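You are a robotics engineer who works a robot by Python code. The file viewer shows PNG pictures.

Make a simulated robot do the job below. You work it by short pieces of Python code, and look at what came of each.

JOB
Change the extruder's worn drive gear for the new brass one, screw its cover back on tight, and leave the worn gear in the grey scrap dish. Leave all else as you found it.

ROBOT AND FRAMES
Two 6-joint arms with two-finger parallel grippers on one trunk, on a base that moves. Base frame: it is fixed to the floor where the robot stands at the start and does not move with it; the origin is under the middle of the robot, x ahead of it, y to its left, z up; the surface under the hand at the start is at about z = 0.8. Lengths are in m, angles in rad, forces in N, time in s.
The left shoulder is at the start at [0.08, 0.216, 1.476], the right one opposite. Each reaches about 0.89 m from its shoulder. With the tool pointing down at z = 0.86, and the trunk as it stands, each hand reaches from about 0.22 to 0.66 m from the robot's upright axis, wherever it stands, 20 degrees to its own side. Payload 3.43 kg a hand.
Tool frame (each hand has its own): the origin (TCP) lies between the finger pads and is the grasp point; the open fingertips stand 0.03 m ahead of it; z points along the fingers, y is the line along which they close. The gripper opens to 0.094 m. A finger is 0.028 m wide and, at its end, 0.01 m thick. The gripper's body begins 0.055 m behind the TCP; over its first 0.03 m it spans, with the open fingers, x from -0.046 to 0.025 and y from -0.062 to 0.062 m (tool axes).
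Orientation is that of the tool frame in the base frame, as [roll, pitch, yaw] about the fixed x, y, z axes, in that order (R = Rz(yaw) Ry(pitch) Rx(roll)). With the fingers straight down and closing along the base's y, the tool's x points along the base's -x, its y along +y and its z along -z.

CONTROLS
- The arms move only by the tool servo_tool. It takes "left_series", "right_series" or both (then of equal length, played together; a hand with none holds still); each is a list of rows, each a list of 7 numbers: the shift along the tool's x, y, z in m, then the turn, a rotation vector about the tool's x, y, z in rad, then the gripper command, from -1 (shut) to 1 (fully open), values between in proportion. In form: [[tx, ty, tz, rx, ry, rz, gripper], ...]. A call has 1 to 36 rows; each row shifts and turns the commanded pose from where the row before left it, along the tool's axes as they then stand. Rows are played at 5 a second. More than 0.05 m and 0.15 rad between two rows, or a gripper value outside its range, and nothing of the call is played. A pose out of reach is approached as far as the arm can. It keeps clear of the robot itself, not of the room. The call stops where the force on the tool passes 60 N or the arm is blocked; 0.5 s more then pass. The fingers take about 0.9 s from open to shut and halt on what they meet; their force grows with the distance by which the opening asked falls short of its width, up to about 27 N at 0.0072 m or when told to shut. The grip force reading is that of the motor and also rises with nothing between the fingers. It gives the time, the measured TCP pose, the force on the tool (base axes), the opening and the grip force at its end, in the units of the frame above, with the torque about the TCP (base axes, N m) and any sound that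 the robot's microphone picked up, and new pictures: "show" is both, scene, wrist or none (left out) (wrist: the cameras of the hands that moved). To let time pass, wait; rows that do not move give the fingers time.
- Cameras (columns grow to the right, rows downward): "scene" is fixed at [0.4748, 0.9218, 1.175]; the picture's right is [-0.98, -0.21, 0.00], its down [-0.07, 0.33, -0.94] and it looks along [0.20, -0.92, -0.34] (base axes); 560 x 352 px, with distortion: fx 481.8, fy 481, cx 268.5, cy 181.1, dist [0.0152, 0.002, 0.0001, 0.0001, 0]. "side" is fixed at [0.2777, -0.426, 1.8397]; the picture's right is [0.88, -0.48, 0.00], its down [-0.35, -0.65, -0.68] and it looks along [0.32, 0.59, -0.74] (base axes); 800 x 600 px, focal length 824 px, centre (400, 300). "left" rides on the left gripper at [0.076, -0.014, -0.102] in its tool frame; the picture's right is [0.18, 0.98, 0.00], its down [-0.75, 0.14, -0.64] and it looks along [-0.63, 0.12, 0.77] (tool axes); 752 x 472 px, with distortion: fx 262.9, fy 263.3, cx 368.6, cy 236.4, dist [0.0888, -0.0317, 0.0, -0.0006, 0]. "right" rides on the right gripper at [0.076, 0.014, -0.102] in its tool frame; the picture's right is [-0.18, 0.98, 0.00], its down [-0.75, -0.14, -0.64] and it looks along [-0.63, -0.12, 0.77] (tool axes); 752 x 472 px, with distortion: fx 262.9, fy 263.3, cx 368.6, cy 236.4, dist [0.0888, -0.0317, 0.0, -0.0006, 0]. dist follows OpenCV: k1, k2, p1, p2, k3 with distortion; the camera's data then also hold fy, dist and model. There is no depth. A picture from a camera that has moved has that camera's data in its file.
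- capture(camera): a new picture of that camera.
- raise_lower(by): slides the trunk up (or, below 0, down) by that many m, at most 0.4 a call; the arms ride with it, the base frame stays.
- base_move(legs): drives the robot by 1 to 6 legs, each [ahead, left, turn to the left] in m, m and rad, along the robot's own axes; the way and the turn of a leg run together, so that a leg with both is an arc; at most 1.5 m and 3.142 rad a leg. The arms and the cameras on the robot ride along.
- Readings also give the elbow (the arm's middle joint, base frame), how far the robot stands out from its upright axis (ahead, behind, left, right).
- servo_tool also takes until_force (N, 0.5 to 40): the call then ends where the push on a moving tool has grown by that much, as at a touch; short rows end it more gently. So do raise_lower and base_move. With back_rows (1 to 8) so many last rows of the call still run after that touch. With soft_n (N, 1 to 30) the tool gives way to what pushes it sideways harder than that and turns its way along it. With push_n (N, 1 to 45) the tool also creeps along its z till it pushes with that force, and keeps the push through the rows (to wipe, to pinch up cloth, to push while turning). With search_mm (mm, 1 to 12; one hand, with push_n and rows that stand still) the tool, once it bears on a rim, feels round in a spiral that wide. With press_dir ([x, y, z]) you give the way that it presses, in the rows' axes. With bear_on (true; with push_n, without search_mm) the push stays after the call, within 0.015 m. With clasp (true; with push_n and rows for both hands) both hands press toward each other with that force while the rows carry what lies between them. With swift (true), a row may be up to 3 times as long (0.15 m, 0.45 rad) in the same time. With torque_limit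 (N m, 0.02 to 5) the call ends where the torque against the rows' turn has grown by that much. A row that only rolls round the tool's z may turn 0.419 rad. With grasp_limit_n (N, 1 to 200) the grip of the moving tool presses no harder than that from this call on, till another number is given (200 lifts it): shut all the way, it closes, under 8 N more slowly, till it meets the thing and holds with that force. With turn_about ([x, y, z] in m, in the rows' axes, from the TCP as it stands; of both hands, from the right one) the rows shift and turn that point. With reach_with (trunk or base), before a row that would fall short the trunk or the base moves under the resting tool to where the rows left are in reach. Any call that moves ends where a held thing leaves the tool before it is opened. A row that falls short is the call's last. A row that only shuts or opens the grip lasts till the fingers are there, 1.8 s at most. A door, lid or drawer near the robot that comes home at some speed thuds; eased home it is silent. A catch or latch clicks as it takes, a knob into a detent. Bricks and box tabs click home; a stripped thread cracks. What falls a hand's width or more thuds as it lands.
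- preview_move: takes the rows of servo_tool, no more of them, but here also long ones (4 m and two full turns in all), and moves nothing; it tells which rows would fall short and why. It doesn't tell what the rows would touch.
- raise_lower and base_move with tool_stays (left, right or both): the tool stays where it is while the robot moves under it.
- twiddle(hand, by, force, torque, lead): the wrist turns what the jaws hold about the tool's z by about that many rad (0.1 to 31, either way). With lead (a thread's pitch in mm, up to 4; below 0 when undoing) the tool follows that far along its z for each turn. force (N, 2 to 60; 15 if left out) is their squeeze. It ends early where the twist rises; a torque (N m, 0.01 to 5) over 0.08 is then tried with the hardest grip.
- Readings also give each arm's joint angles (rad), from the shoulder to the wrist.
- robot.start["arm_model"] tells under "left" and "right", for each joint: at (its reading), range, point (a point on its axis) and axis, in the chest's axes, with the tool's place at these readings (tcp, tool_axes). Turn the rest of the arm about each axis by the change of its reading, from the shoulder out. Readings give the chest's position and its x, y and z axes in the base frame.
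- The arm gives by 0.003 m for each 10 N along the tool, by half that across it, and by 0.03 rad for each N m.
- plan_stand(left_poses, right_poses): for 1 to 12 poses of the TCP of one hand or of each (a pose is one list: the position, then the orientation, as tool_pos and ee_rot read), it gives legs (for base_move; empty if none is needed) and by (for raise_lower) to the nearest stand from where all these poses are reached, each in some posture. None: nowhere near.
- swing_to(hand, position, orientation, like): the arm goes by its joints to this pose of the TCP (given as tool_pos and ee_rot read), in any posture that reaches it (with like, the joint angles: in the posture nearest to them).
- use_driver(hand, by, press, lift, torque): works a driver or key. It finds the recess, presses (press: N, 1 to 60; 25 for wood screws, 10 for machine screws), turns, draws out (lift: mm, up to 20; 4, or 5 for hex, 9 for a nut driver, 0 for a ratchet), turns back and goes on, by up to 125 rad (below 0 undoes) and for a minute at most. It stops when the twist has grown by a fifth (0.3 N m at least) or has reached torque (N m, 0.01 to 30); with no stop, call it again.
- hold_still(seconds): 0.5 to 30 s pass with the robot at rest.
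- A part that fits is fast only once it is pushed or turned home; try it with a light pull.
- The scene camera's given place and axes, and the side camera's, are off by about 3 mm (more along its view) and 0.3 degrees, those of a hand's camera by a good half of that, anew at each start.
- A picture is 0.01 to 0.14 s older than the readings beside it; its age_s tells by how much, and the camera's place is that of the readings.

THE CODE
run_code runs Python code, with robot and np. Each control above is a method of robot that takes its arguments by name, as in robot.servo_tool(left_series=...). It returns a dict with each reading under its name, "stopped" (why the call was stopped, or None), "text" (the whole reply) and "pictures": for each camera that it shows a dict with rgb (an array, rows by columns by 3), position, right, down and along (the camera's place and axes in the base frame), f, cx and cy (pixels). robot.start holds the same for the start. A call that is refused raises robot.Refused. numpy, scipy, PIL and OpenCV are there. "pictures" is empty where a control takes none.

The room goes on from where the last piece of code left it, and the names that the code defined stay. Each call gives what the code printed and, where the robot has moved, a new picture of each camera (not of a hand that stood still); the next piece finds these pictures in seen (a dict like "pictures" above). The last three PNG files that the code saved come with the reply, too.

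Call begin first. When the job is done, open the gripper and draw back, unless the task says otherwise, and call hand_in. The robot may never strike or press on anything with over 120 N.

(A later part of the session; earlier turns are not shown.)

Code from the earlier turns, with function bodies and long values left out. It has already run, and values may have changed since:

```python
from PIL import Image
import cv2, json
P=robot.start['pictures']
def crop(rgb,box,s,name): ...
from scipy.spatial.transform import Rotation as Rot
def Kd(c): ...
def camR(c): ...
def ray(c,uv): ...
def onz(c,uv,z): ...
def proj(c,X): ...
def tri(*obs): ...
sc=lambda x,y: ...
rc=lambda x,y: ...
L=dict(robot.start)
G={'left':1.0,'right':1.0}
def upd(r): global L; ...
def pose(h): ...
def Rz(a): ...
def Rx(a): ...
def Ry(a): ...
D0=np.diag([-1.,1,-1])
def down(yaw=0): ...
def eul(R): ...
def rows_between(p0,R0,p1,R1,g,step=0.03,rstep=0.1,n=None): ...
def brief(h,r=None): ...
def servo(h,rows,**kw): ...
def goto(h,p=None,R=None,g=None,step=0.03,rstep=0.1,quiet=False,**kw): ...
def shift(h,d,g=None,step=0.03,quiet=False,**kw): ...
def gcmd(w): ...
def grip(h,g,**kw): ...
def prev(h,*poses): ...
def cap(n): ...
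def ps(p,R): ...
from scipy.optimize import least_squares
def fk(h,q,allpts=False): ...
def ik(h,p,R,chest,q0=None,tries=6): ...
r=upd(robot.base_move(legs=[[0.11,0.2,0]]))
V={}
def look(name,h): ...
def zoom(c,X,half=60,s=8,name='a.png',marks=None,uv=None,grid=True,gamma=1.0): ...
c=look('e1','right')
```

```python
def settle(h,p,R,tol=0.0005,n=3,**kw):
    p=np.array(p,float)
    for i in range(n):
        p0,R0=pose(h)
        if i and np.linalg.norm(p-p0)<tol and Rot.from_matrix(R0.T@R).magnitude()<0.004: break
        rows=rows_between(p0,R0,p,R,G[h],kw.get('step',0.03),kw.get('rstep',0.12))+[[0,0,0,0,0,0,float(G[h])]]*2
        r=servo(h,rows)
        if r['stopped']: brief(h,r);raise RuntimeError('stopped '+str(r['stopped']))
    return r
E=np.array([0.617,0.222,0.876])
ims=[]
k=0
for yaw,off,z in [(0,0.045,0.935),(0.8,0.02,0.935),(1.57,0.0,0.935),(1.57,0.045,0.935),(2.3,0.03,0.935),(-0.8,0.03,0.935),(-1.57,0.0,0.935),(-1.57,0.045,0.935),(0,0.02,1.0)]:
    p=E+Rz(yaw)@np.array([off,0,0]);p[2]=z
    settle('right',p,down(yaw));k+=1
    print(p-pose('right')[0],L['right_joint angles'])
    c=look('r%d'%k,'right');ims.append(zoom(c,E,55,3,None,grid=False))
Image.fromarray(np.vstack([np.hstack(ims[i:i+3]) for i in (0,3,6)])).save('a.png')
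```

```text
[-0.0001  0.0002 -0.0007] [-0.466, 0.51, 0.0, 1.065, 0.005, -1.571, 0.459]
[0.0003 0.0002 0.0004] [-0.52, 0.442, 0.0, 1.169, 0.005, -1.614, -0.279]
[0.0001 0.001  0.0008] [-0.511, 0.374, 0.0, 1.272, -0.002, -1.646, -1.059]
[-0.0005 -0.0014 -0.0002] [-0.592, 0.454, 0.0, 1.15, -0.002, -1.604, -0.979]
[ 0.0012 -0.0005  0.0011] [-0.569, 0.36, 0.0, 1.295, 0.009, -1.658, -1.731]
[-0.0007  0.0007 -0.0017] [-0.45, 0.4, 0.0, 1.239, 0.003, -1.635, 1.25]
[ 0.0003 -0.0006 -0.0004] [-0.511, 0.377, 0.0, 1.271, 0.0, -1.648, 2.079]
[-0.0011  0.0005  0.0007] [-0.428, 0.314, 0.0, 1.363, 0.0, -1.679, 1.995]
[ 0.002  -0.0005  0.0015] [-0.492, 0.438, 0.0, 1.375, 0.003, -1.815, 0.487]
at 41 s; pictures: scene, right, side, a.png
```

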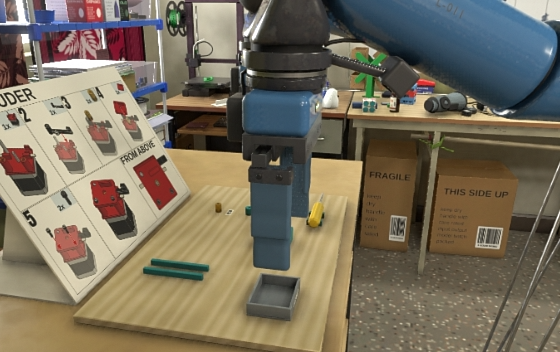

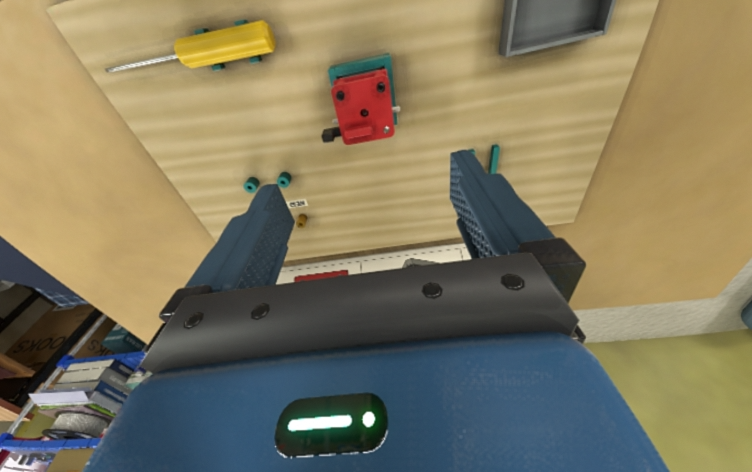

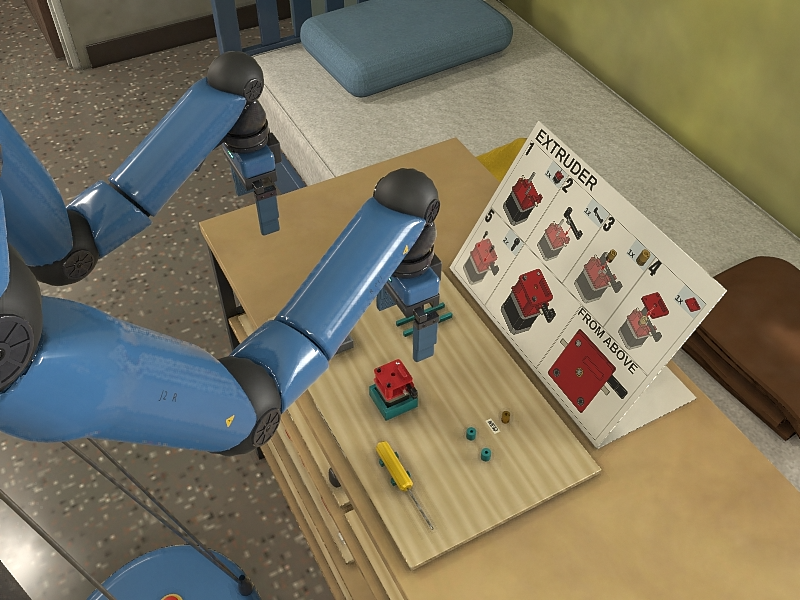

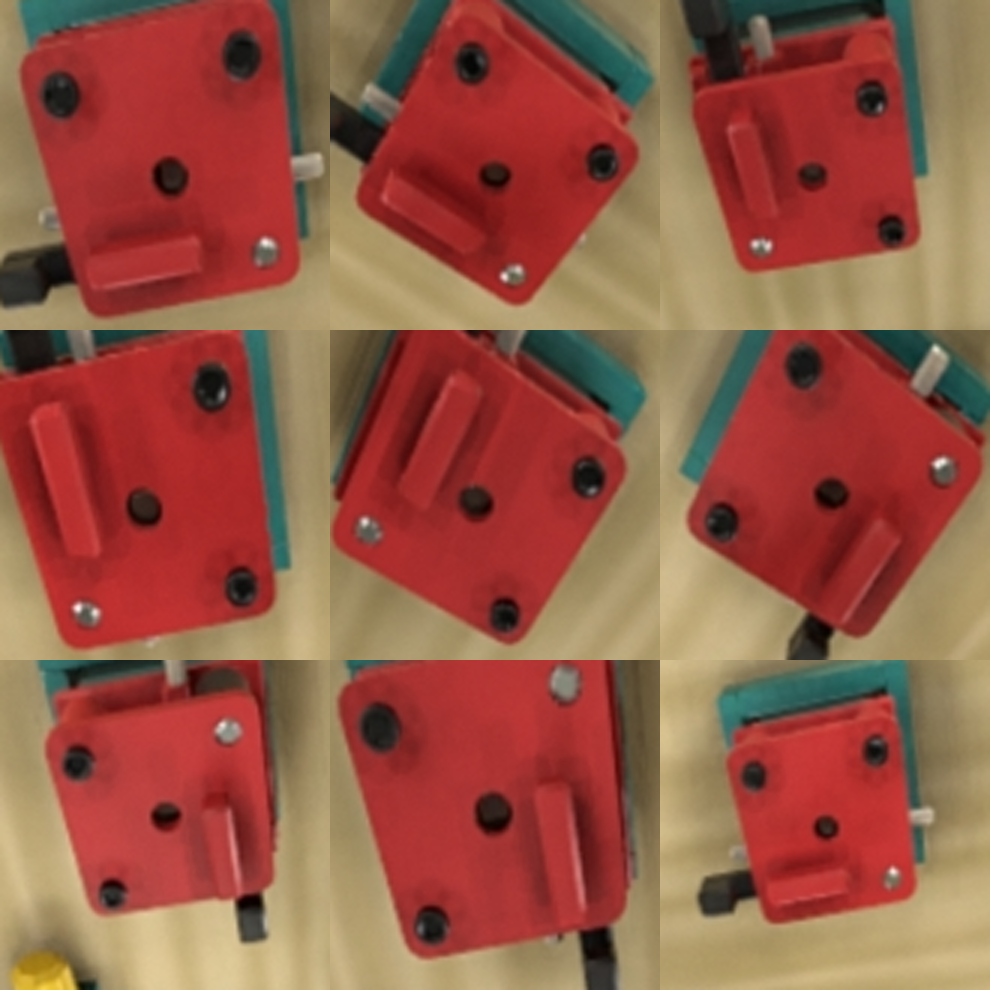

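```python
def blob(c,X,rad=9,uv=None):
    # centroid of the non-red blob near X on the red cover
    u,v=proj(c,X) if uv is None else uv
    rgb=c['rgb'].astype(float);s=4
    x0,y0=int(u)-16,int(v)-16
    if x0<0 or y0<0: return None
    pa=cv2.resize(rgb[y0:y0+32,x0:x0+32],None,fx=s,fy=s,interpolation=cv2.INTER_CUBIC)
    red=pa[...,0]-pa[...,1]
    ref=np.percentile(red,60)
    m=(red<ref*0.5).astype(np.uint8)
    n,lab,st,ce=cv2.connectedComponentsWithStats(m)
    best=None
    for i in range(1,n):
        x,y,w,h,a=st[i]
        if x==0 or y==0 or x+w==32*s or y+h==32*s or a<200: continue
        cu=(ce[i]+.5)/s-.5+[x0,y0];d=np.hypot(*(cu-[u,v]))
        if d<rad and (best is None or d<best[0]): best=(d,cu,a/s/s)
    return None if best is None else best[1]
F0={'sR':[0.6016,0.2063,0.8764],'sL':[0.6015,0.2373,0.8763],'c':[0.617,0.222,0.875],'pin':[0.6325,0.2375,0.875]}
obs=[(n,k,blob(V[n],X)) for n in V for k,X in F0.items()]
obs=[o for o in obs if o[2] is not None];print(len(obs))
def mount(c):
    p,R=c['pose'];return R.T@(np.array(c['position'])-p),R.T@camR(c)
for n in V: print(n,mount(V[n])[0],Rot.from_matrix(mount(V[n])[1]).as_rotvec(),V[n]['age_s'])
def corr(c,x):
    Rc=camR(c);d=dict(c)
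    d['position']=np.array(c['position'])+Rc@x[:3]
    R2=Rc@Rot.from_rotvec(x[3:6]).as_matrix()
    d['right'],d['down'],d['along']=R2.T;return d
keys=list(F0)
def res(x):
    r=[]
    for n,k,uv in obs:
        i=keys.index(k);r+=list(proj(corr(V[n],x),x[6+3*i:9+3*i])-uv)
    return np.r_[r,x[:3]/0.002*0.5,x[3:6]/0.003*0.5]
s=least_squares(res,np.r_[np.zeros(6),np.array(list(F0.values())).ravel()],x_scale=0.001)
print(s.x[:6]);print(s.x[6:].reshape(-1,3));print(np.std(s.fun))
for o,r in zip(obs,s.fun[:-6].reshape(-1,2)): print(o[0],o[1],r.round(2),end=' | ')
```

```text
37
e1 [ 0.0761  0.0142 -0.1018] [-0.5095 -0.6074  1.6769] 0.017
r1 [ 0.0751  0.0142 -0.1028] [-0.5044 -0.6092  1.6782] 0.033
r2 [ 0.0765  0.0154 -0.1013] [-0.5098 -0.6101  1.678 ] 0.039
r3 [ 0.0745  0.0152 -0.1015] [-0.505  -0.6093  1.6776] 0.029
r4 [ 0.0766  0.015  -0.1005] [-0.5039 -0.6114  1.6752] 0.022
r5 [ 0.0758  0.0149 -0.1028] [-0.504  -0.6113  1.6762] 0.046
r6 [ 0.0765  0.0147 -0.1028] [-0.5056 -0.6095  1.6788] 0.023
r7 [ 0.0764  0.0151 -0.1033] [-0.5048 -0.6091  1.6775] 0.014
r8 [ 0.0768  0.0127 -0.1021] [-0.5066 -0.6113  1.6761] 0.04
r9 [ 0.076   0.0137 -0.1024] [-0.5065 -0.6099  1.6771] 0.026
[ 0.0008  0.0004 -0.0025 -0.0049  0.0027  0.0083]
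[[0.603  0.2086 0.8803]
 [0.6033 0.2396 0.88  ]
 [0.6188 0.2239 0.8765]
 [0.6344 0.2393 0.8773]]
0.6926070483985561
e1 sR [ 0.09 -0.11] | e1 sL [ 0.12 -0.32] | e1 c [-0.26 -0.12] | e1 pin [-0.1  -0.56] | r1 sR [ 0.03 -0.97] | r1 c [ 0.06 -0.69] | r1 pin [ 0.1 -0.5] | r2 sR [-1.42  1.28] | r2 sL [-1.23  0.99] | r2 c [-1.53  0.98] | r2 pin [-1.22  0.89] | r3 sR [ 0.69 -0.37] | r3 sL [ 0.71 -0.4 ] | r3 c [ 0.38 -0.69] | r3 pin [ 0.23 -0.58] | r4 c [1.79 1.08] | r4 pin [1.44 1.21] | r5 sR [-0.3  -0.27] | r5 sL [-0.22 -0.34] | r5 c [-0.45 -0.73] | r5 pin [-0.64 -0.71] | r6 sR [-0.58 -0.83] | r6 sL [-0.75 -1.02] | r6 c [-0.45 -0.49] | r6 pin [-0.6  -0.54] | r7 sR [0.02 0.2 ] | r7 sL [-0.01  0.72] | r7 c [0.18 0.54] | r7 pin [-0.24  0.76] | r8 sR [0.22 0.34] | r8 sL [ 0.18 -0.08] | r8 c [0.66 0.04] | r8 pin [0.93 0.14] | r9 sR [0.76 0.47] | r9 sL [0.7  0.36] | r9 c [0.55 0.55] | r9 pin [0.49 0.33] |
at 41 s; pictures: none, as the robot has not moved
```

```python
XR=s.x[:6].copy();FE=dict(zip(keys,s.x[6:].reshape(-1,3)))
r=robot.capture(camera='right');print(r['text'])
print(r.keys())
def feat(c): return np.array([blob(c,FE[k]) for k in keys])
settle('right',[0.63,0.222,0.94],down())
def rep(tag):
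    c=cap('right');p,R=pose('right');q=L['right_joint angles']
    print(tag,p,np.array(L['right_ee_rot']),'cam',np.array(c['position']),'fk',fk('right',q)[0]+L['chest position'],'px',feat(c).mean(0).round(2))
rep('0')
for i in range(3):
    upd(robot.hold_still(seconds=0.5));rep('hold')
Z=[0,0,0,0,0,0,1.0]
for i in range(2):
    servo('right',[Z,Z]);rep('zero')
for i in range(3):
    servo('right',[[0,0.01,0,0,0,0,1.0],Z,Z]);rep('+y')
    servo('right',[[0,-0.01,0,0,0,0,1.0],Z,Z]);rep('-y')
```

```text
taken
dict_keys(['stopped', 'text', 'taken', 'pictures'])
0 [0.6285 0.2199 0.9403] [ 3.14   0.001 -3.138] cam [0.5526 0.2351 1.0419] fk [0.6301 0.2216 0.9395] px [371.62 142.23]
hold [0.6286 0.22   0.9403] [ 3.14   0.002 -3.138] cam [0.5526 0.2351 1.042 ] fk [0.6301 0.2216 0.9395] px [371.49 142.05]
hold [0.6286 0.22   0.9403] [ 3.14   0.002 -3.138] cam [0.5526 0.2351 1.042 ] fk [0.6301 0.2216 0.9395] px [371.51 142.03]
hold [0.6286 0.2199 0.9403] [ 3.14   0.001 -3.138] cam [0.5526 0.2351 1.0419] fk [0.6301 0.2216 0.9395] px [371.52 142.09]
zero [0.6286 0.2199 0.9403] [ 3.14   0.001 -3.138] cam [0.5526 0.2351 1.0419] fk [0.6301 0.2216 0.9395] px [371.55 142.08]
zero [0.6286 0.2199 0.9403] [ 3.14   0.001 -3.138] cam [0.5526 0.2351 1.042 ] fk [0.6301 0.2216 0.9395] px [371.54 142.07]
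+y [0.6302 0.2316 0.9418] [-3.141  0.001 -3.138] cam [0.5535 0.2463 1.042 ] fk [0.6307 0.2332 0.9407] px [353.97 144.04]
-y [0.6286 0.2221 0.9403] [ 3.14   0.002 -3.138] cam [0.5529 0.2354 1.0418] fk [0.6295 0.2229 0.94  ] px [369.31 142.93]
+y [0.6282 0.2322 0.9409] [-3.141  0.001 -3.138] cam [0.5518 0.2476 1.0424] fk [0.6287 0.2337 0.9397] px [352.92 146.71]
-y [0.6289 0.2222 0.9404] [ 3.14   0.001 -3.138] cam [0.5529 0.2353 1.0412] fk [0.6301 0.2233 0.9394] px [369.06 141.74]
+y [0.629  0.2329 0.9405] [-3.141  0.001 -3.138] cam [0.5537 0.2459 1.0419] fk [0.6301 0.234  0.9401] px [352.61 145.52]
-y [0.6285 0.2214 0.9411] [ 3.14   0.002 -3.138] cam [0.5524 0.2358 1.0443] fk [0.629  0.223  0.9411] px [369.47 142.33]
at 50 s; pictures: scene, right, side
```

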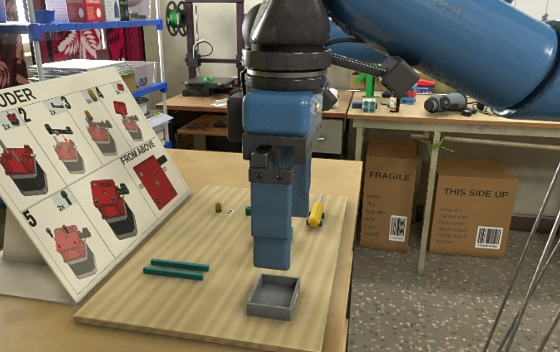

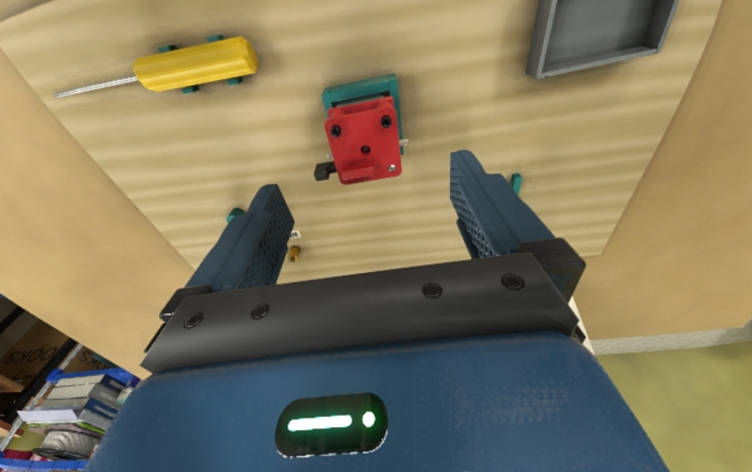

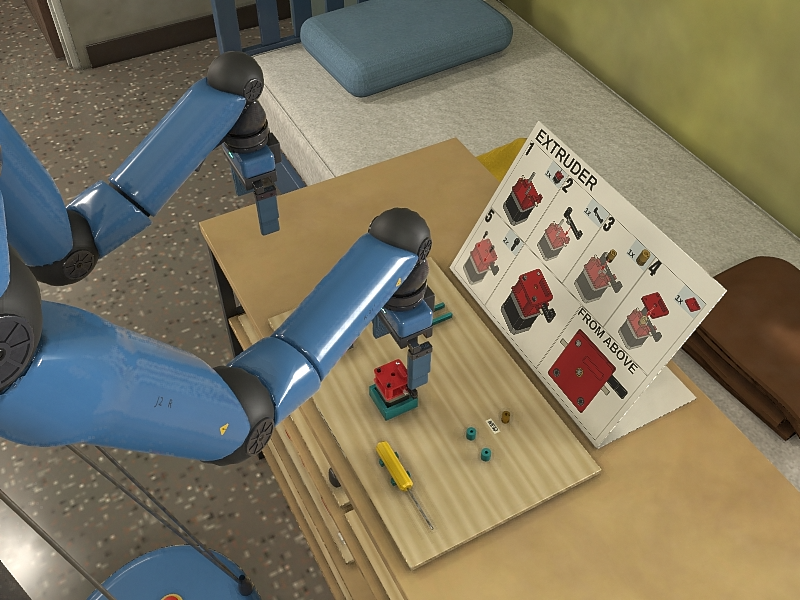

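```python
for d in [0.0005,0.0005,0.0005,-0.0005,-0.0005,-0.0005,0.0002,0.0002,0.0002,0.002,-0.002,0.002,-0.002]:
    servo('right',[[0,d,0,0,0,0,1.0],Z,Z]);rep('%+.1f'%(d*1000));
    print('      ',L['chest position'],L['right_joint angles'])
```

```text
+0.5 [0.6302 0.2221 0.9404] [ 3.14   0.001 -3.138] cam [0.5534 0.2361 1.0429] fk [0.6295 0.223  0.94  ] px [369.07 142.26]
       [0.1129, 0.2006, 1.4754] [-0.499, 0.408, 0.0, 1.239, 0.0, -1.646, 0.494]
+0.5 [0.6302 0.2221 0.9405] [ 3.14   0.002 -3.138] cam [0.5534 0.2361 1.0429] fk [0.6295 0.2229 0.94  ] px [369.   142.17]
       [0.1129, 0.2005, 1.4754] [-0.499, 0.408, 0.0, 1.239, 0.0, -1.646, 0.494]
+0.5 [0.6304 0.2222 0.9401] [ 3.14   0.001 -3.138] cam [0.5536 0.2361 1.0426] fk [0.6298 0.2231 0.9401] px [368.93 142.15]
       [0.1129, 0.2005, 1.4754] [-0.499, 0.41, 0.0, 1.236, 0.0, -1.646, 0.494]
-0.5 [0.6297 0.2203 0.94  ] [ 3.14   0.001 -3.138] cam [0.5536 0.2353 1.0409] fk [0.6307 0.2224 0.9401] px [370.27 141.2 ]
       [0.1129, 0.2005, 1.4754] [-0.497, 0.41, 0.0, 1.236, 0.0, -1.644, 0.492]
-0.5 [0.6296 0.2203 0.94  ] [ 3.14   0.001 -3.138] cam [0.5536 0.2354 1.0409] fk [0.6307 0.2224 0.9401] px [370.25 141.36]
       [0.1129, 0.2005, 1.4754] [-0.497, 0.41, 0.0, 1.236, 0.0, -1.644, 0.492]
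-0.5 [0.6299 0.2186 0.9399] [ 3.14   0.002 -3.138] cam [0.5525 0.2334 1.042 ] fk [0.6308 0.2208 0.9408] px [372.96 141.02]
       [0.1128, 0.2004, 1.4754] [-0.494, 0.407, 0.0, 1.243, 0.0, -1.646, 0.49]
+0.2 [0.6297 0.2205 0.9406] [ 3.14   0.001 -3.138] cam [0.5532 0.2355 1.0427] fk [0.6297 0.2214 0.94  ] px [371.14 141.06]
       [0.1128, 0.2005, 1.4754] [-0.496, 0.408, 0.0, 1.239, 0.0, -1.648, 0.492]
+0.2 [0.6298 0.2205 0.9406] [ 3.14   0.002 -3.138] cam [0.5533 0.2355 1.0428] fk [0.6302 0.2216 0.94  ] px [371.04 140.78]
       [0.1129, 0.2005, 1.4754] [-0.496, 0.408, 0.0, 1.239, 0.0, -1.646, 0.492]
+0.2 [0.6305 0.2221 0.94  ] [-3.141  0.001 -3.138] cam [0.5527 0.2352 1.0423] fk [0.6307 0.2225 0.9401] px [369.43 141.39]
       [0.1129, 0.2006, 1.4754] [-0.497, 0.41, 0.0, 1.236, 0.0, -1.644, 0.494]
+2.0 [0.6294 0.2234 0.9405] [ 3.14   0.001 -3.138] cam [0.5528 0.2385 1.0428] fk [0.6303 0.2246 0.9404] px [366.81 141.7 ]
       [0.1129, 0.2006, 1.4754] [-0.501, 0.412, 0.0, 1.234, 0.0, -1.644, 0.496]
-2.0 [0.6291 0.2203 0.9409] [ 3.14   0.002 -3.138] cam [0.5528 0.2353 1.0429] fk [0.6301 0.2215 0.94  ] px [371.07 141.07]
       [0.1128, 0.2004, 1.4754] [-0.496, 0.408, 0.0, 1.239, 0.0, -1.646, 0.492]
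+2.0 [0.6308 0.2224 0.9406] [-3.141  0.001 -3.138] cam [0.5533 0.2374 1.0427] fk [0.6304 0.2234 0.9404] px [367.79 141.7 ]
       [0.1129, 0.2005, 1.4754] [-0.499, 0.412, 0.0, 1.234, 0.0, -1.646, 0.496]
-2.0 [0.6305 0.2211 0.9413] [ 3.14   0.001 -3.138] cam [0.5537 0.2347 1.0424] fk [0.6309 0.2219 0.9401] px [370.52 140.07]
       [0.1129, 0.2004, 1.4754] [-0.496, 0.41, 0.0, 1.236, 0.0, -1.644, 0.49]
at 60 s; pictures: scene, side
```

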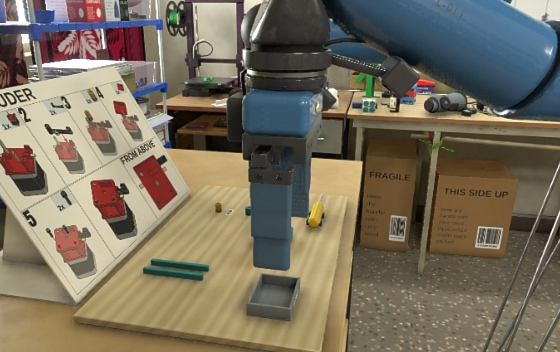

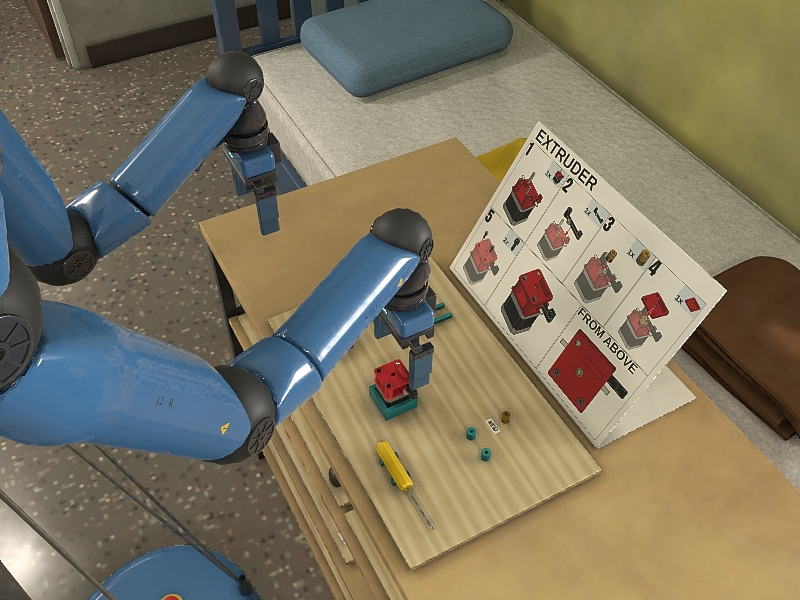

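```python
def rep2(tag):
    c=cap('right');p,R=pose('right');q=L['right_joint angles']
    print(tag,p,'fk',fk('right',q)[0]+L['chest position'],'px',feat(c).mean(0).round(2),q,L['chest position'])
for i in range(16):
    servo('right',[[0,0.0002,0,0,0,0,1.0],Z]);
    if i%2: rep2('%d'%i)
for by in (0.002,0.002,-0.002,-0.002,0.0005,-0.0005):
    r=upd(robot.raise_lower(by=by));rep2('trunk %g'%by)
print(r['text'])
```

```text
1 [0.6295 0.2215 0.9413] fk [0.6306 0.2218 0.9413] px [370.78 140.68] [-0.496, 0.408, 0.0, 1.243, 0.0, -1.648, 0.492] [0.1129, 0.2005, 1.4754]
3 [0.6296 0.2211 0.9408] fk [0.6304 0.2234 0.941 ] px [369.29 141.47] [-0.499, 0.41, 0.0, 1.239, 0.0, -1.646, 0.494] [0.1129, 0.2005, 1.4754]
5 [0.6296 0.2236 0.9399] fk [0.6306 0.2247 0.9411] px [367.68 141.96] [-0.501, 0.412, 0.0, 1.236, 0.0, -1.644, 0.496] [0.1129, 0.2005, 1.4754]
7 [0.6293 0.223  0.9411] fk [0.6302 0.2246 0.9402] px [366.2  141.95] [-0.501, 0.414, 0.0, 1.23, 0.0, -1.644, 0.497] [0.1127, 0.2005, 1.4754]
9 [0.6311 0.2233 0.9403] fk [0.6309 0.2237 0.9402] px [367.45 140.3 ] [-0.499, 0.414, 0.0, 1.23, 0.0, -1.644, 0.494] [0.1129, 0.2005, 1.4754]
11 [0.6295 0.223  0.9404] fk [0.6307 0.2248 0.9408] px [366.71 141.47] [-0.501, 0.414, 0.0, 1.232, 0.0, -1.644, 0.496] [0.1128, 0.2005, 1.4754]
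13 [0.6298 0.223  0.9405] fk [0.6308 0.2248 0.9408] px [366.68 141.03] [-0.501, 0.414, 0.0, 1.232, 0.0, -1.644, 0.496] [0.1129, 0.2005, 1.4754]
15 [0.6297 0.2229 0.9405] fk [0.6308 0.2248 0.9408] px [366.7  141.12] [-0.501, 0.414, 0.0, 1.232, 0.0, -1.644, 0.496] [0.1129, 0.2005, 1.4754]
trunk 0.002 [0.6296 0.2249 0.9431] fk [0.6309 0.226  0.9427] px [364.98 140.28] [-0.503, 0.415, 0.0, 1.236, 0.0, -1.648, 0.497] [0.1129, 0.2005, 1.4755]
trunk 0.002 [0.6297 0.2246 0.9448] fk [0.6307 0.2251 0.9465] px [366.31 139.65] [-0.501, 0.414, 0.0, 1.236, 0.0, -1.646, 0.497] [0.1124, 0.2006, 1.4798]
trunk -0.002 [0.6302 0.2235 0.9426] fk [0.6298 0.2259 0.9442] px [366.   140.56] [-0.503, 0.414, 0.0, 1.229, 0.0, -1.641, 0.497] [0.1124, 0.2007, 1.4798]
trunk -0.002 [0.6296 0.2245 0.9409] fk [0.6303 0.225  0.9408] px [365.57 141.05] [-0.501, 0.415, 0.0, 1.229, 0.0, -1.644, 0.497] [0.1125, 0.2008, 1.4759]
trunk 0.0005 [0.6309 0.2232 0.9419] fk [0.6304 0.2252 0.9413] px [365.51 140.55] [-0.501, 0.415, 0.0, 1.23, 0.0, -1.644, 0.497] [0.1124, 0.2008, 1.476]
trunk -0.0005 [0.6309 0.2231 0.9419] fk [0.6303 0.2252 0.9413] px [365.56 140.6 ] [-0.501, 0.415, 0.0, 1.23, 0.0, -1.644, 0.497] [0.1123, 0.2008, 1.476]
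t: 72.2
left_tool_pos: [0.5467, 0.5357, 1.012]
left_ee_rot: [-3.141, 0.0, 3.139]
left_wrist_force: [0.2, 0.6, 0.0]
left_torque: [0.02, 0.0, 0.01]
left_opening: 0.0942
left_gripper_force: 0.0
left_joint angles: [0.33, 0.089, 0.0, 1.911, 0.0, -2.002, -0.33]
left_elbow: [0.2569, 0.4369, 1.1204]
right_tool_pos: [0.6309, 0.2231, 0.9419]
right_ee_rot: [3.14, 0.002, -3.138]
right_wrist_force: [-0.4, -0.2, -0.4]
right_torque: [-0.05, 0.01, 0.0]
right_opening: 0.0941
right_gripper_force: 0.0
right_joint angles: [-0.501, 0.415, 0.0, 1.23, 0.0, -1.644, 0.497]
right_elbow: [0.3477, 0.0697, 1.1604]
trunk travel left (down, up): [-0.808, 0.032]
robot x, y, heading: [0.1113, 0.1994, 0.001]
stands out: [0.57, 0.411, 0.398, 0.36]
chest position: [0.1123, 0.2008, 1.476]
chest axes: [[1.0, -0.0016, -0.0002], [0.0016, 1.0, -0.0001], [0.0002, 0.0001, 1.0]]
at 72 s; pictures: scene, right, side
```

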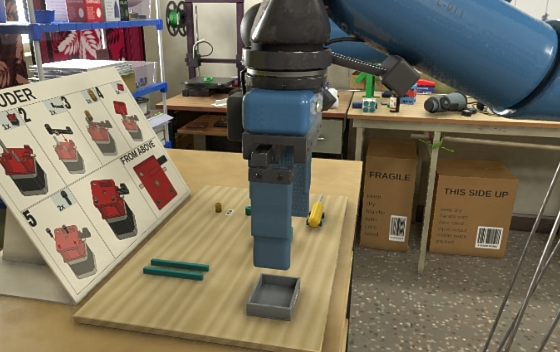

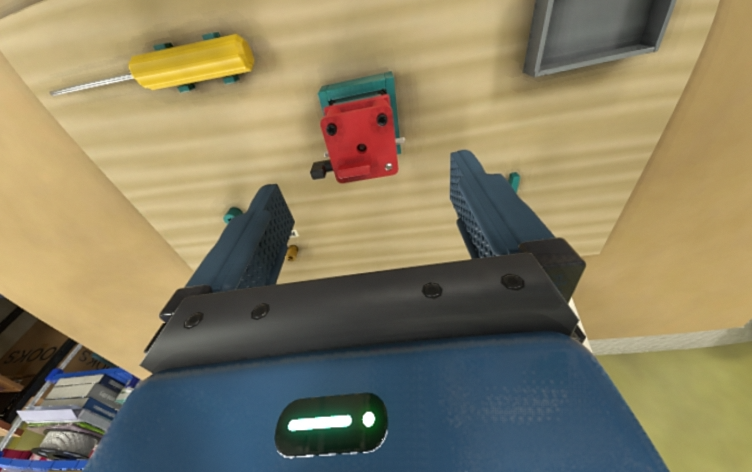

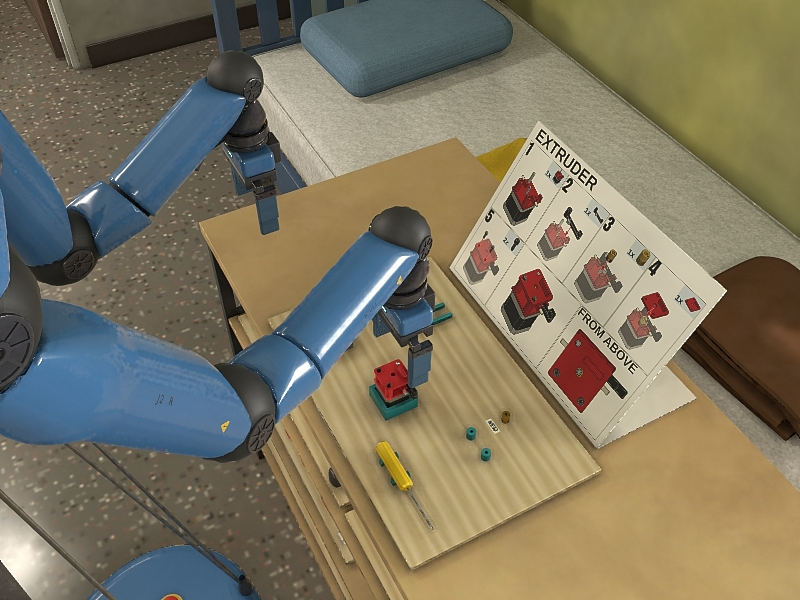

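```python
def fkpose(h,r=None):
    r=L if r is None else r
    p,R=fk(h,r[h+'_joint angles']);A=np.array(r['chest axes'],float).T
    u,s_,vt=np.linalg.svd(A@R)
    return A@p+np.array(r['chest position']),u@vt
OFF={'left':np.zeros(3),'right':np.zeros(3)}
LOG=[]
def est(h,r=None):
    p,R=fkpose(h,r);return p+OFF[h],R
C={}
def sync(h): C[h]=est(h)
sync('left');sync('right')
def Zr(h,n=1): return [[0,0,0,0,0,0,float(G[h])] for _ in range(n)]
def st(h,r=None):
    p,R=est(h)
    print(h,'t',L['t'],'p',p,'cmd-p(mm)',((C[h][0]-p)*1000).round(1),'rot',np.array(eul(R)).round(3),'F',L[h+'_wrist_force'],'T',L[h+'_torque'],'open',L[h+'_opening'],'gf',L[h+'_gripper_force'],'stop',L['stopped'])
    if r is not None:
        for ln in r['text'].split('\n'):
            key=ln.split(':')[0]
            if key not in robot.start and not ln.startswith('at ') and 'joints allow' not in ln: print('   >',ln)
def mv(h,p=None,R=None,g=None,step=0.03,rstep=0.12,z=2,quiet=False,ok_stop=False,**kw):
    p0,R0=C[h]
    if g is not None: G[h]=g
    p=p0 if p is None else np.array(p,float);R=R0 if R is None else R
    r=servo(h,rows_between(p0,R0,p,R,G[h],step,rstep)+Zr(h,z),**kw)
    if r['stopped']: sync(h)
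    else: C[h]=(p.copy(),R.copy())
    LOG.append((h,pose(h),fkpose(h),C[h]))
    if not quiet or r['stopped']: st(h,r)
    if r['stopped'] and not ok_stop and 'until_force' not in kw: raise RuntimeError('stopped: '+str(r['stopped']))
    if not r['stopped'] and not kw and np.linalg.norm(est(h)[0]-p)>0.005: raise RuntimeError('fell short')
    return r
def rel(h,d,**kw): return mv(h,C[h][0]+np.array(d,float),**kw)
def gr(h,g,z=2,**kw):
    G[h]=g;r=servo(h,Zr(h,1+z),**kw);st(h,r);return r
def trunk(by,**kw):
    r=upd(robot.raise_lower(by=by,**kw))
    for h in C:
        if kw.get('tool_stays') not in (h,'both'): C[h]=(C[h][0]+[0,0,by],C[h][1])
        if r['stopped']: sync(h)
        st(h)
    print('chest',L['chest position'])
    return r
def look(name,h):
    c=dict(cap(h));c['pose']=pose(h);c['fk']=fkpose(h);c['h']=h;c['L']=dict(L);V[name]=c;return c
def sheet(ims,n,name='a.png'):
    while len(ims)%n: ims=ims+[np.zeros_like(ims[0])]
    Image.fromarray(np.vstack([np.hstack(ims[i:i+n]) for i in range(0,len(ims),n)])).save(name)
# calibration views again, with joint-based poses
ims=[];k=0
for yaw,off,z in [(0,0.04,0.935),(0,-0.01,0.935),(0.8,0.02,0.935),(1.57,0.0,0.935),(1.57,0.035,0.95),(2.3,0.03,0.935),(-0.8,0.03,0.935),(-1.57,0.0,0.935),(-1.57,0.035,0.95),(-2.2,0.02,0.935),(0,0.02,0.99),(0,0.01,0.93)]:
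    p=E+Rz(yaw)@np.array([off,0,0]);p[2]=z
    if abs(yaw-Rot.from_matrix(C['right'][1]@D0.T).as_rotvec()[2])>2.5: mv('right',R=down(0),quiet=True)
    mv('right',p,down(yaw),quiet=True,z=3);k+=1
    c=look('R%d'%k,'right')
    print(k,'cmd-fk',((p-c['fk'][0])*1000).round(1),'read-fk',((c['pose'][0]-c['fk'][0])*1000).round(1),'rot',Rot.from_matrix(c['pose'][1]@c['fk'][1].T).as_rotvec(),Rot.from_matrix(down(yaw)@c['fk'][1].T).as_rotvec())
```

```text
1 cmd-fk [-0.8 -0.   0.3] read-fk [0.2 1.  0.7] rot [ 0.0009 -0.0007  0.0002] [-0.0007  0.0013 -0.0034]
2 cmd-fk [ 1.2 -0.8 -0.9] read-fk [-0.9 -0.7  1.6] rot [0.0004 0.0009 0.0012] [-0.0012  0.0019 -0.0024]
3 cmd-fk [ 0.8  0.2 -0.4] read-fk [0.  0.3 0.7] rot [-0.0022  0.0005 -0.0009] [-0.0005 -0.0034  0.0005]
4 cmd-fk [ 0.  -1.1  0.1] read-fk [ 1.  -0.3  0. ] rot [0.0007 0.0002 0.0002] [ 0.0017 -0.0034 -0.0004]
5 cmd-fk [-0.2 -0.   0.6] read-fk [ 0.7 -0.4 -0.5] rot [0.0005 0.0003 0.0003] [ 0.0015 -0.0033 -0.0003]
6 cmd-fk [-0.2 -0.9  0.7] read-fk [-0.2 -1.  -0.4] rot [-0.0017 -0.0009  0.0013] [ 0.0043 -0.003   0.0037]
7 cmd-fk [0.9 0.7 1. ] read-fk [ 1.5 -0.1 -0.2] rot [0.0005 0.0015 0.002 ] [ 0.0008 -0.0017 -0.0024]
8 cmd-fk [ 0.2 -0.9 -0.6] read-fk [ 0.7  0.1 -0.6] rot [-0.0017  0.0008  0.001 ] [ 0.0003 -0.0008  0.0006]
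9 cmd-fk [ 1.3 -1.5 -2. ] read-fk [ 1.3 -1.9  0.1] rot [-0.0009 -0.0002  0.003 ] [ 0.0011 -0.0018  0.0006]
10 cmd-fk [-0.4 -1.  -1.2] read-fk [ 0.7 -0.9 -0.6] rot [-0.002   0.0027 -0.    ] [ 0.0003 -0.0009  0.0006]
11 cmd-fk [ 0.9 -0.8  0.2] read-fk [ 1.8  0.  -0.7] rot [-0.0006  0.0003 -0.0004] [ 0.003  -0.0017 -0.003 ]
12 cmd-fk [ 1.7 -1.7 -1.3] read-fk [ 0.4 -0.4 -1.8] rot [-0.0005  0.0005  0.0013] [ 0.0031 -0.0015 -0.0013]
at 100 s; pictures: scene, right, side
```

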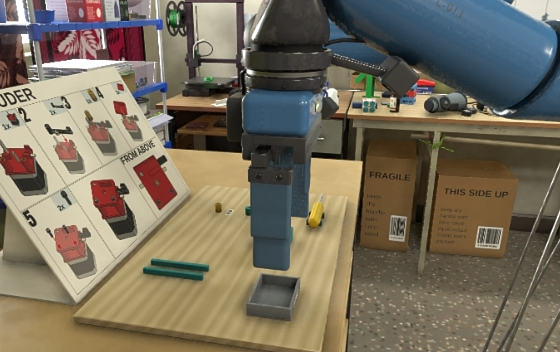

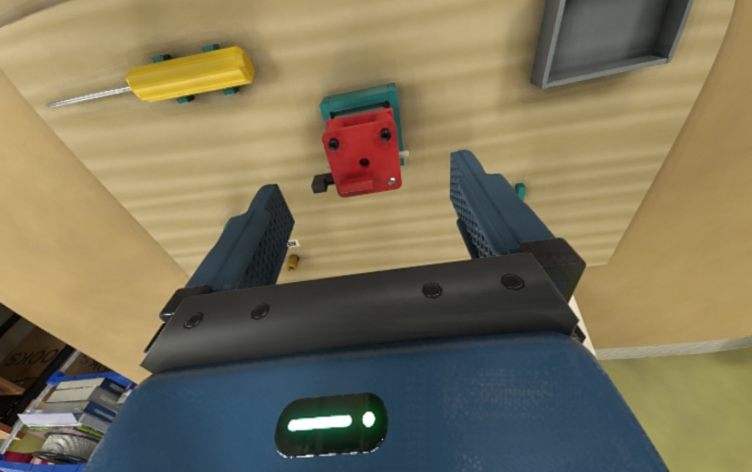

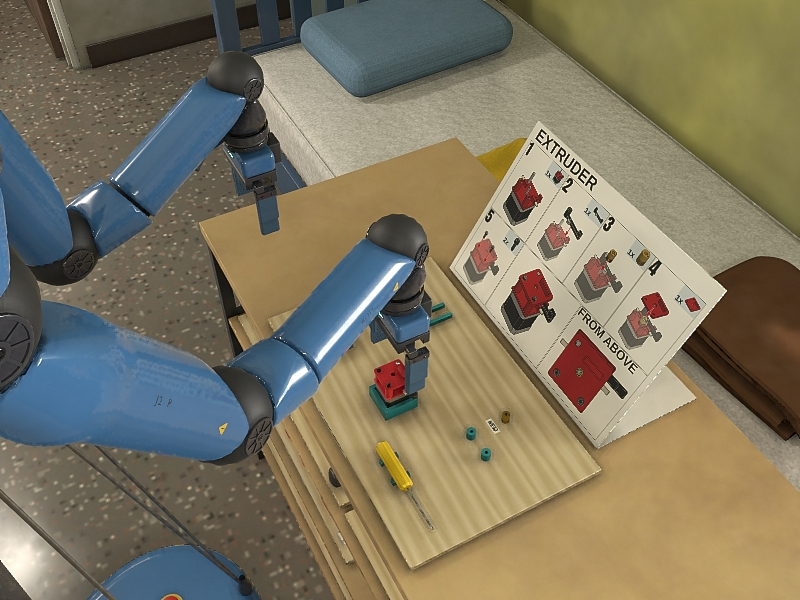

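```python
ms=[mount(V[n]) for n in V]
MN={'right':(np.mean([m[0] for m in ms],0),Rot.from_matrix([m[1] for m in ms]).mean().as_matrix())}
print(MN['right'])
for n in V:
    if 'L' in V[n]: print(V[n]['L']['chest position'],V[n]['L']['chest axes'])
def withcam(c,p,R,M):
    d=dict(c);d['position']=p+R@M[0];d['right'],d['down'],d['along']=(R@M[1]).T;return d
def Mx(M,x): return (M[0]+x[:3],M[1]@Rot.from_rotvec(x[3:6]).as_matrix())
def calib(h,names,src,F0,fixpts=False):
    ob=[(n,k,blob(V[n],X)) for n in names for k,X in F0.items()]
    ob=[o for o in ob if o[2] is not None];ks=list(F0)
    def res(x):
        M=Mx(MN[h],x);cs={n:withcam(V[n],*src(V[n]),M) for n in names};r=[]
        for n,k,uv in ob:
            i=ks.index(k);r+=list(proj(cs[n],x[6+3*i:9+3*i])-uv)
        return np.r_[r,x[:3]/0.002*1.2,x[3:6]/0.003*1.2]
    s=least_squares(res,np.r_[np.zeros(6),np.array(list(F0.values())).ravel()],x_scale=0.001)
    print(len(ob),s.x[:6],np.std(s.fun));print(s.x[6:].reshape(-1,3))
    return s.x
names=['R%d'%i for i in range(1,13)]
x1=calib('right',names,lambda c:c['fk'],FE)
x2=calib('right',names,lambda c:c['pose'],FE)
ch0=np.mean([V[n]['L']['chest position'] for n in names],0)
def fk_fixed(c):
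    p,R=fk('right',c['L']['right_joint angles']);A=Rz(0.0016)
    return A@p+ch0,A@R
x3=calib('right',names,fk_fixed,FE)
```

```text
(array([ 0.0763,  0.0144, -0.102 ]), array([[-0.1848, -0.7532, -0.6313],
       [ 0.9828, -0.1416, -0.1187],
       [ 0.    , -0.6423,  0.7664]]))
[0.1116, 0.1999, 1.4758] [[1.0, -0.0016, 0.0001], [0.0016, 1.0, 0.0], [-0.0001, 0.0, 1.0]]
[0.1121, 0.2, 1.4758] [[1.0, -0.0016, -0.0001], [0.0016, 1.0, 0.0], [0.0001, 0.0, 1.0]]
[0.1119, 0.1999, 1.4758] [[1.0, -0.0016, -0.0001], [0.0016, 1.0, 0.0], [0.0001, 0.0, 1.0]]
[0.112, 0.2, 1.4758] [[1.0, -0.0016, -0.0002], [0.0016, 1.0, 0.0], [0.0002, 0.0, 1.0]]
[0.112, 0.1994, 1.4758] [[1.0, -0.0017, -0.0002], [0.0017, 1.0, 0.0004], [0.0002, -0.0004, 1.0]]
[0.1121, 0.2001, 1.4758] [[1.0, -0.0016, -0.0002], [0.0016, 1.0, -0.0001], [0.0002, 0.0001, 1.0]]
[0.1121, 0.2002, 1.4758] [[1.0, -0.0016, -0.0002], [0.0016, 1.0, -0.0002], [0.0002, 0.0002, 1.0]]
[0.1121, 0.1999, 1.4758] [[1.0, -0.0016, -0.0002], [0.0016, 1.0, 0.0], [0.0002, 0.0, 1.0]]
[0.1119, 0.2008, 1.4761] [[1.0, -0.0016, -0.0003], [0.0016, 1.0, -0.0005], [0.0003, 0.0005, 1.0]]
[0.1119, 0.2003, 1.4761] [[1.0, -0.0016, -0.0003], [0.0016, 1.0, -0.0001], [0.0003, 0.0001, 1.0]]
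[0.1118, 0.2003, 1.4761] [[1.0, -0.0016, -0.0003], [0.0016, 1.0, -0.0001], [0.0003, 0.0001, 1.0]]
[0.1117, 0.2003, 1.4761] [[1.0, -0.0016, -0.0001], [0.0016, 1.0, -0.0001], [0.0001, 0.0001, 1.0]]
48 [-0.0004  0.0022  0.     -0.001   0.      0.0008] 0.5030789148936433
[[0.6032 0.2084 0.8782]
 [0.6034 0.2393 0.8781]
 [0.6188 0.2239 0.8746]
 [0.6343 0.2393 0.8755]]
48 [ 0.0004  0.0018  0.0002  0.0028  0.0023 -0.0027] 0.901653022332425
[[0.6036 0.2075 0.874 ]
 [0.6035 0.2391 0.8739]
 [0.6193 0.2233 0.8702]
 [0.6351 0.2391 0.8712]]
48 [-0.      0.0023  0.     -0.0002  0.0005  0.0005] 0.5245858994816222
[[0.6032 0.2099 0.8771]
 [0.6032 0.2411 0.877 ]
 [0.6188 0.2255 0.8734]
 [0.6344 0.2411 0.8743]]
at 100 s; pictures: none, as the robot has not moved
```

```python
MC={'right':Mx(MN['right'],x1)}
FE=dict(zip(keys,x1[6:].reshape(-1,3)))
def look(name,h):
    c=dict(cap(h));c['pose']=pose(h);c['fk']=fkpose(h);c['h']=h;c['L']=dict(L);c['raw']={k:c[k] for k in ('position','right','down','along')}
    if h in MC: c=withcam(c,*est(h),MC[h])
    V[name]=c;return c
for n in names: V[n]=withcam(V[n],*V[n]['fk'],MC['right'])
mv('right',[0.6,0.09,0.93],down(0))
mv('right',[0.6,0.09,0.88],down(0),z=3)
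c=look('d1','right');zoom(c,[0.561,0.082,0.822],(200,70),3,'a.png')
mv('right',[0.6,0.09,0.96],down(0),quiet=True)
trunk(-0.07)
mv('right',[0.73,0.1,0.89],down(0),z=3)
c=look('g1','right');zoom(c,[0.715,0.1,0.82],(80,90),6,'b.png')
```

```text
right t 101.7 p [0.6003 0.0934 0.9325] cmd-p(mm) [-0.3 -3.4 -2.5] rot [-3.139 -0.002 -3.139] F [0.1, 0.5, 0.2] T [-0.05, -0.01, 0.0] open 0.0941 gf 0.0 stop None
   > left_mean force: [0.35, -0.23, -0.4]
   > right_mean force: [0.11, -0.35, -0.01]
right t 102.8 p [0.6014 0.0903 0.8817] cmd-p(mm) [-1.4 -0.3 -1.7] rot [-3.139 -0.003 -3.14 ] F [-0.8, 0.7, 0.1] T [0.02, 0.0, 0.0] open 0.0941 gf 0.0 stop None
   > left_mean force: [0.01, 0.02, 0.27]
   > right_mean force: [0.14, -0.26, -0.6]
a.png origin 137 34 scale 3
left t 105.3 p [0.5459 0.5356 0.9433] cmd-p(mm) [-0.6  0.8 -1.3] rot [3.141 0.    3.14 ] F [-0.5, 0.6, 0.1] T [-0.03, 0.02, -0.01] open 0.0942 gf 0.1 stop None
right t 105.3 p [0.6003 0.0915 0.8908] cmd-p(mm) [-0.3 -1.5 -0.8] rot [-3.139 -0.002 -3.141] F [0.8, 0.6, 0.0] T [0.02, -0.02, -0.01] open 0.0941 gf 0.1 stop None
chest [0.1123, 0.2005, 1.4073]
right t 107.0 p [0.7312 0.1033 0.8888] cmd-p(mm) [-1.2 -3.3  1.2] rot [-3.139 -0.003 -3.14 ] F [-0.2, 0.0, 0.2] T [-0.02, -0.01, 0.0] open 0.0941 gf 0.0 stop None
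   > left_mean force: [-0.21, -0.1, -0.31]
   > right_mean force: [0.52, 0.09, 0.07]
b.png origin 275 50 scale 6
at 107 s; pictures: scene, right, left, side, a.png, b.png
```

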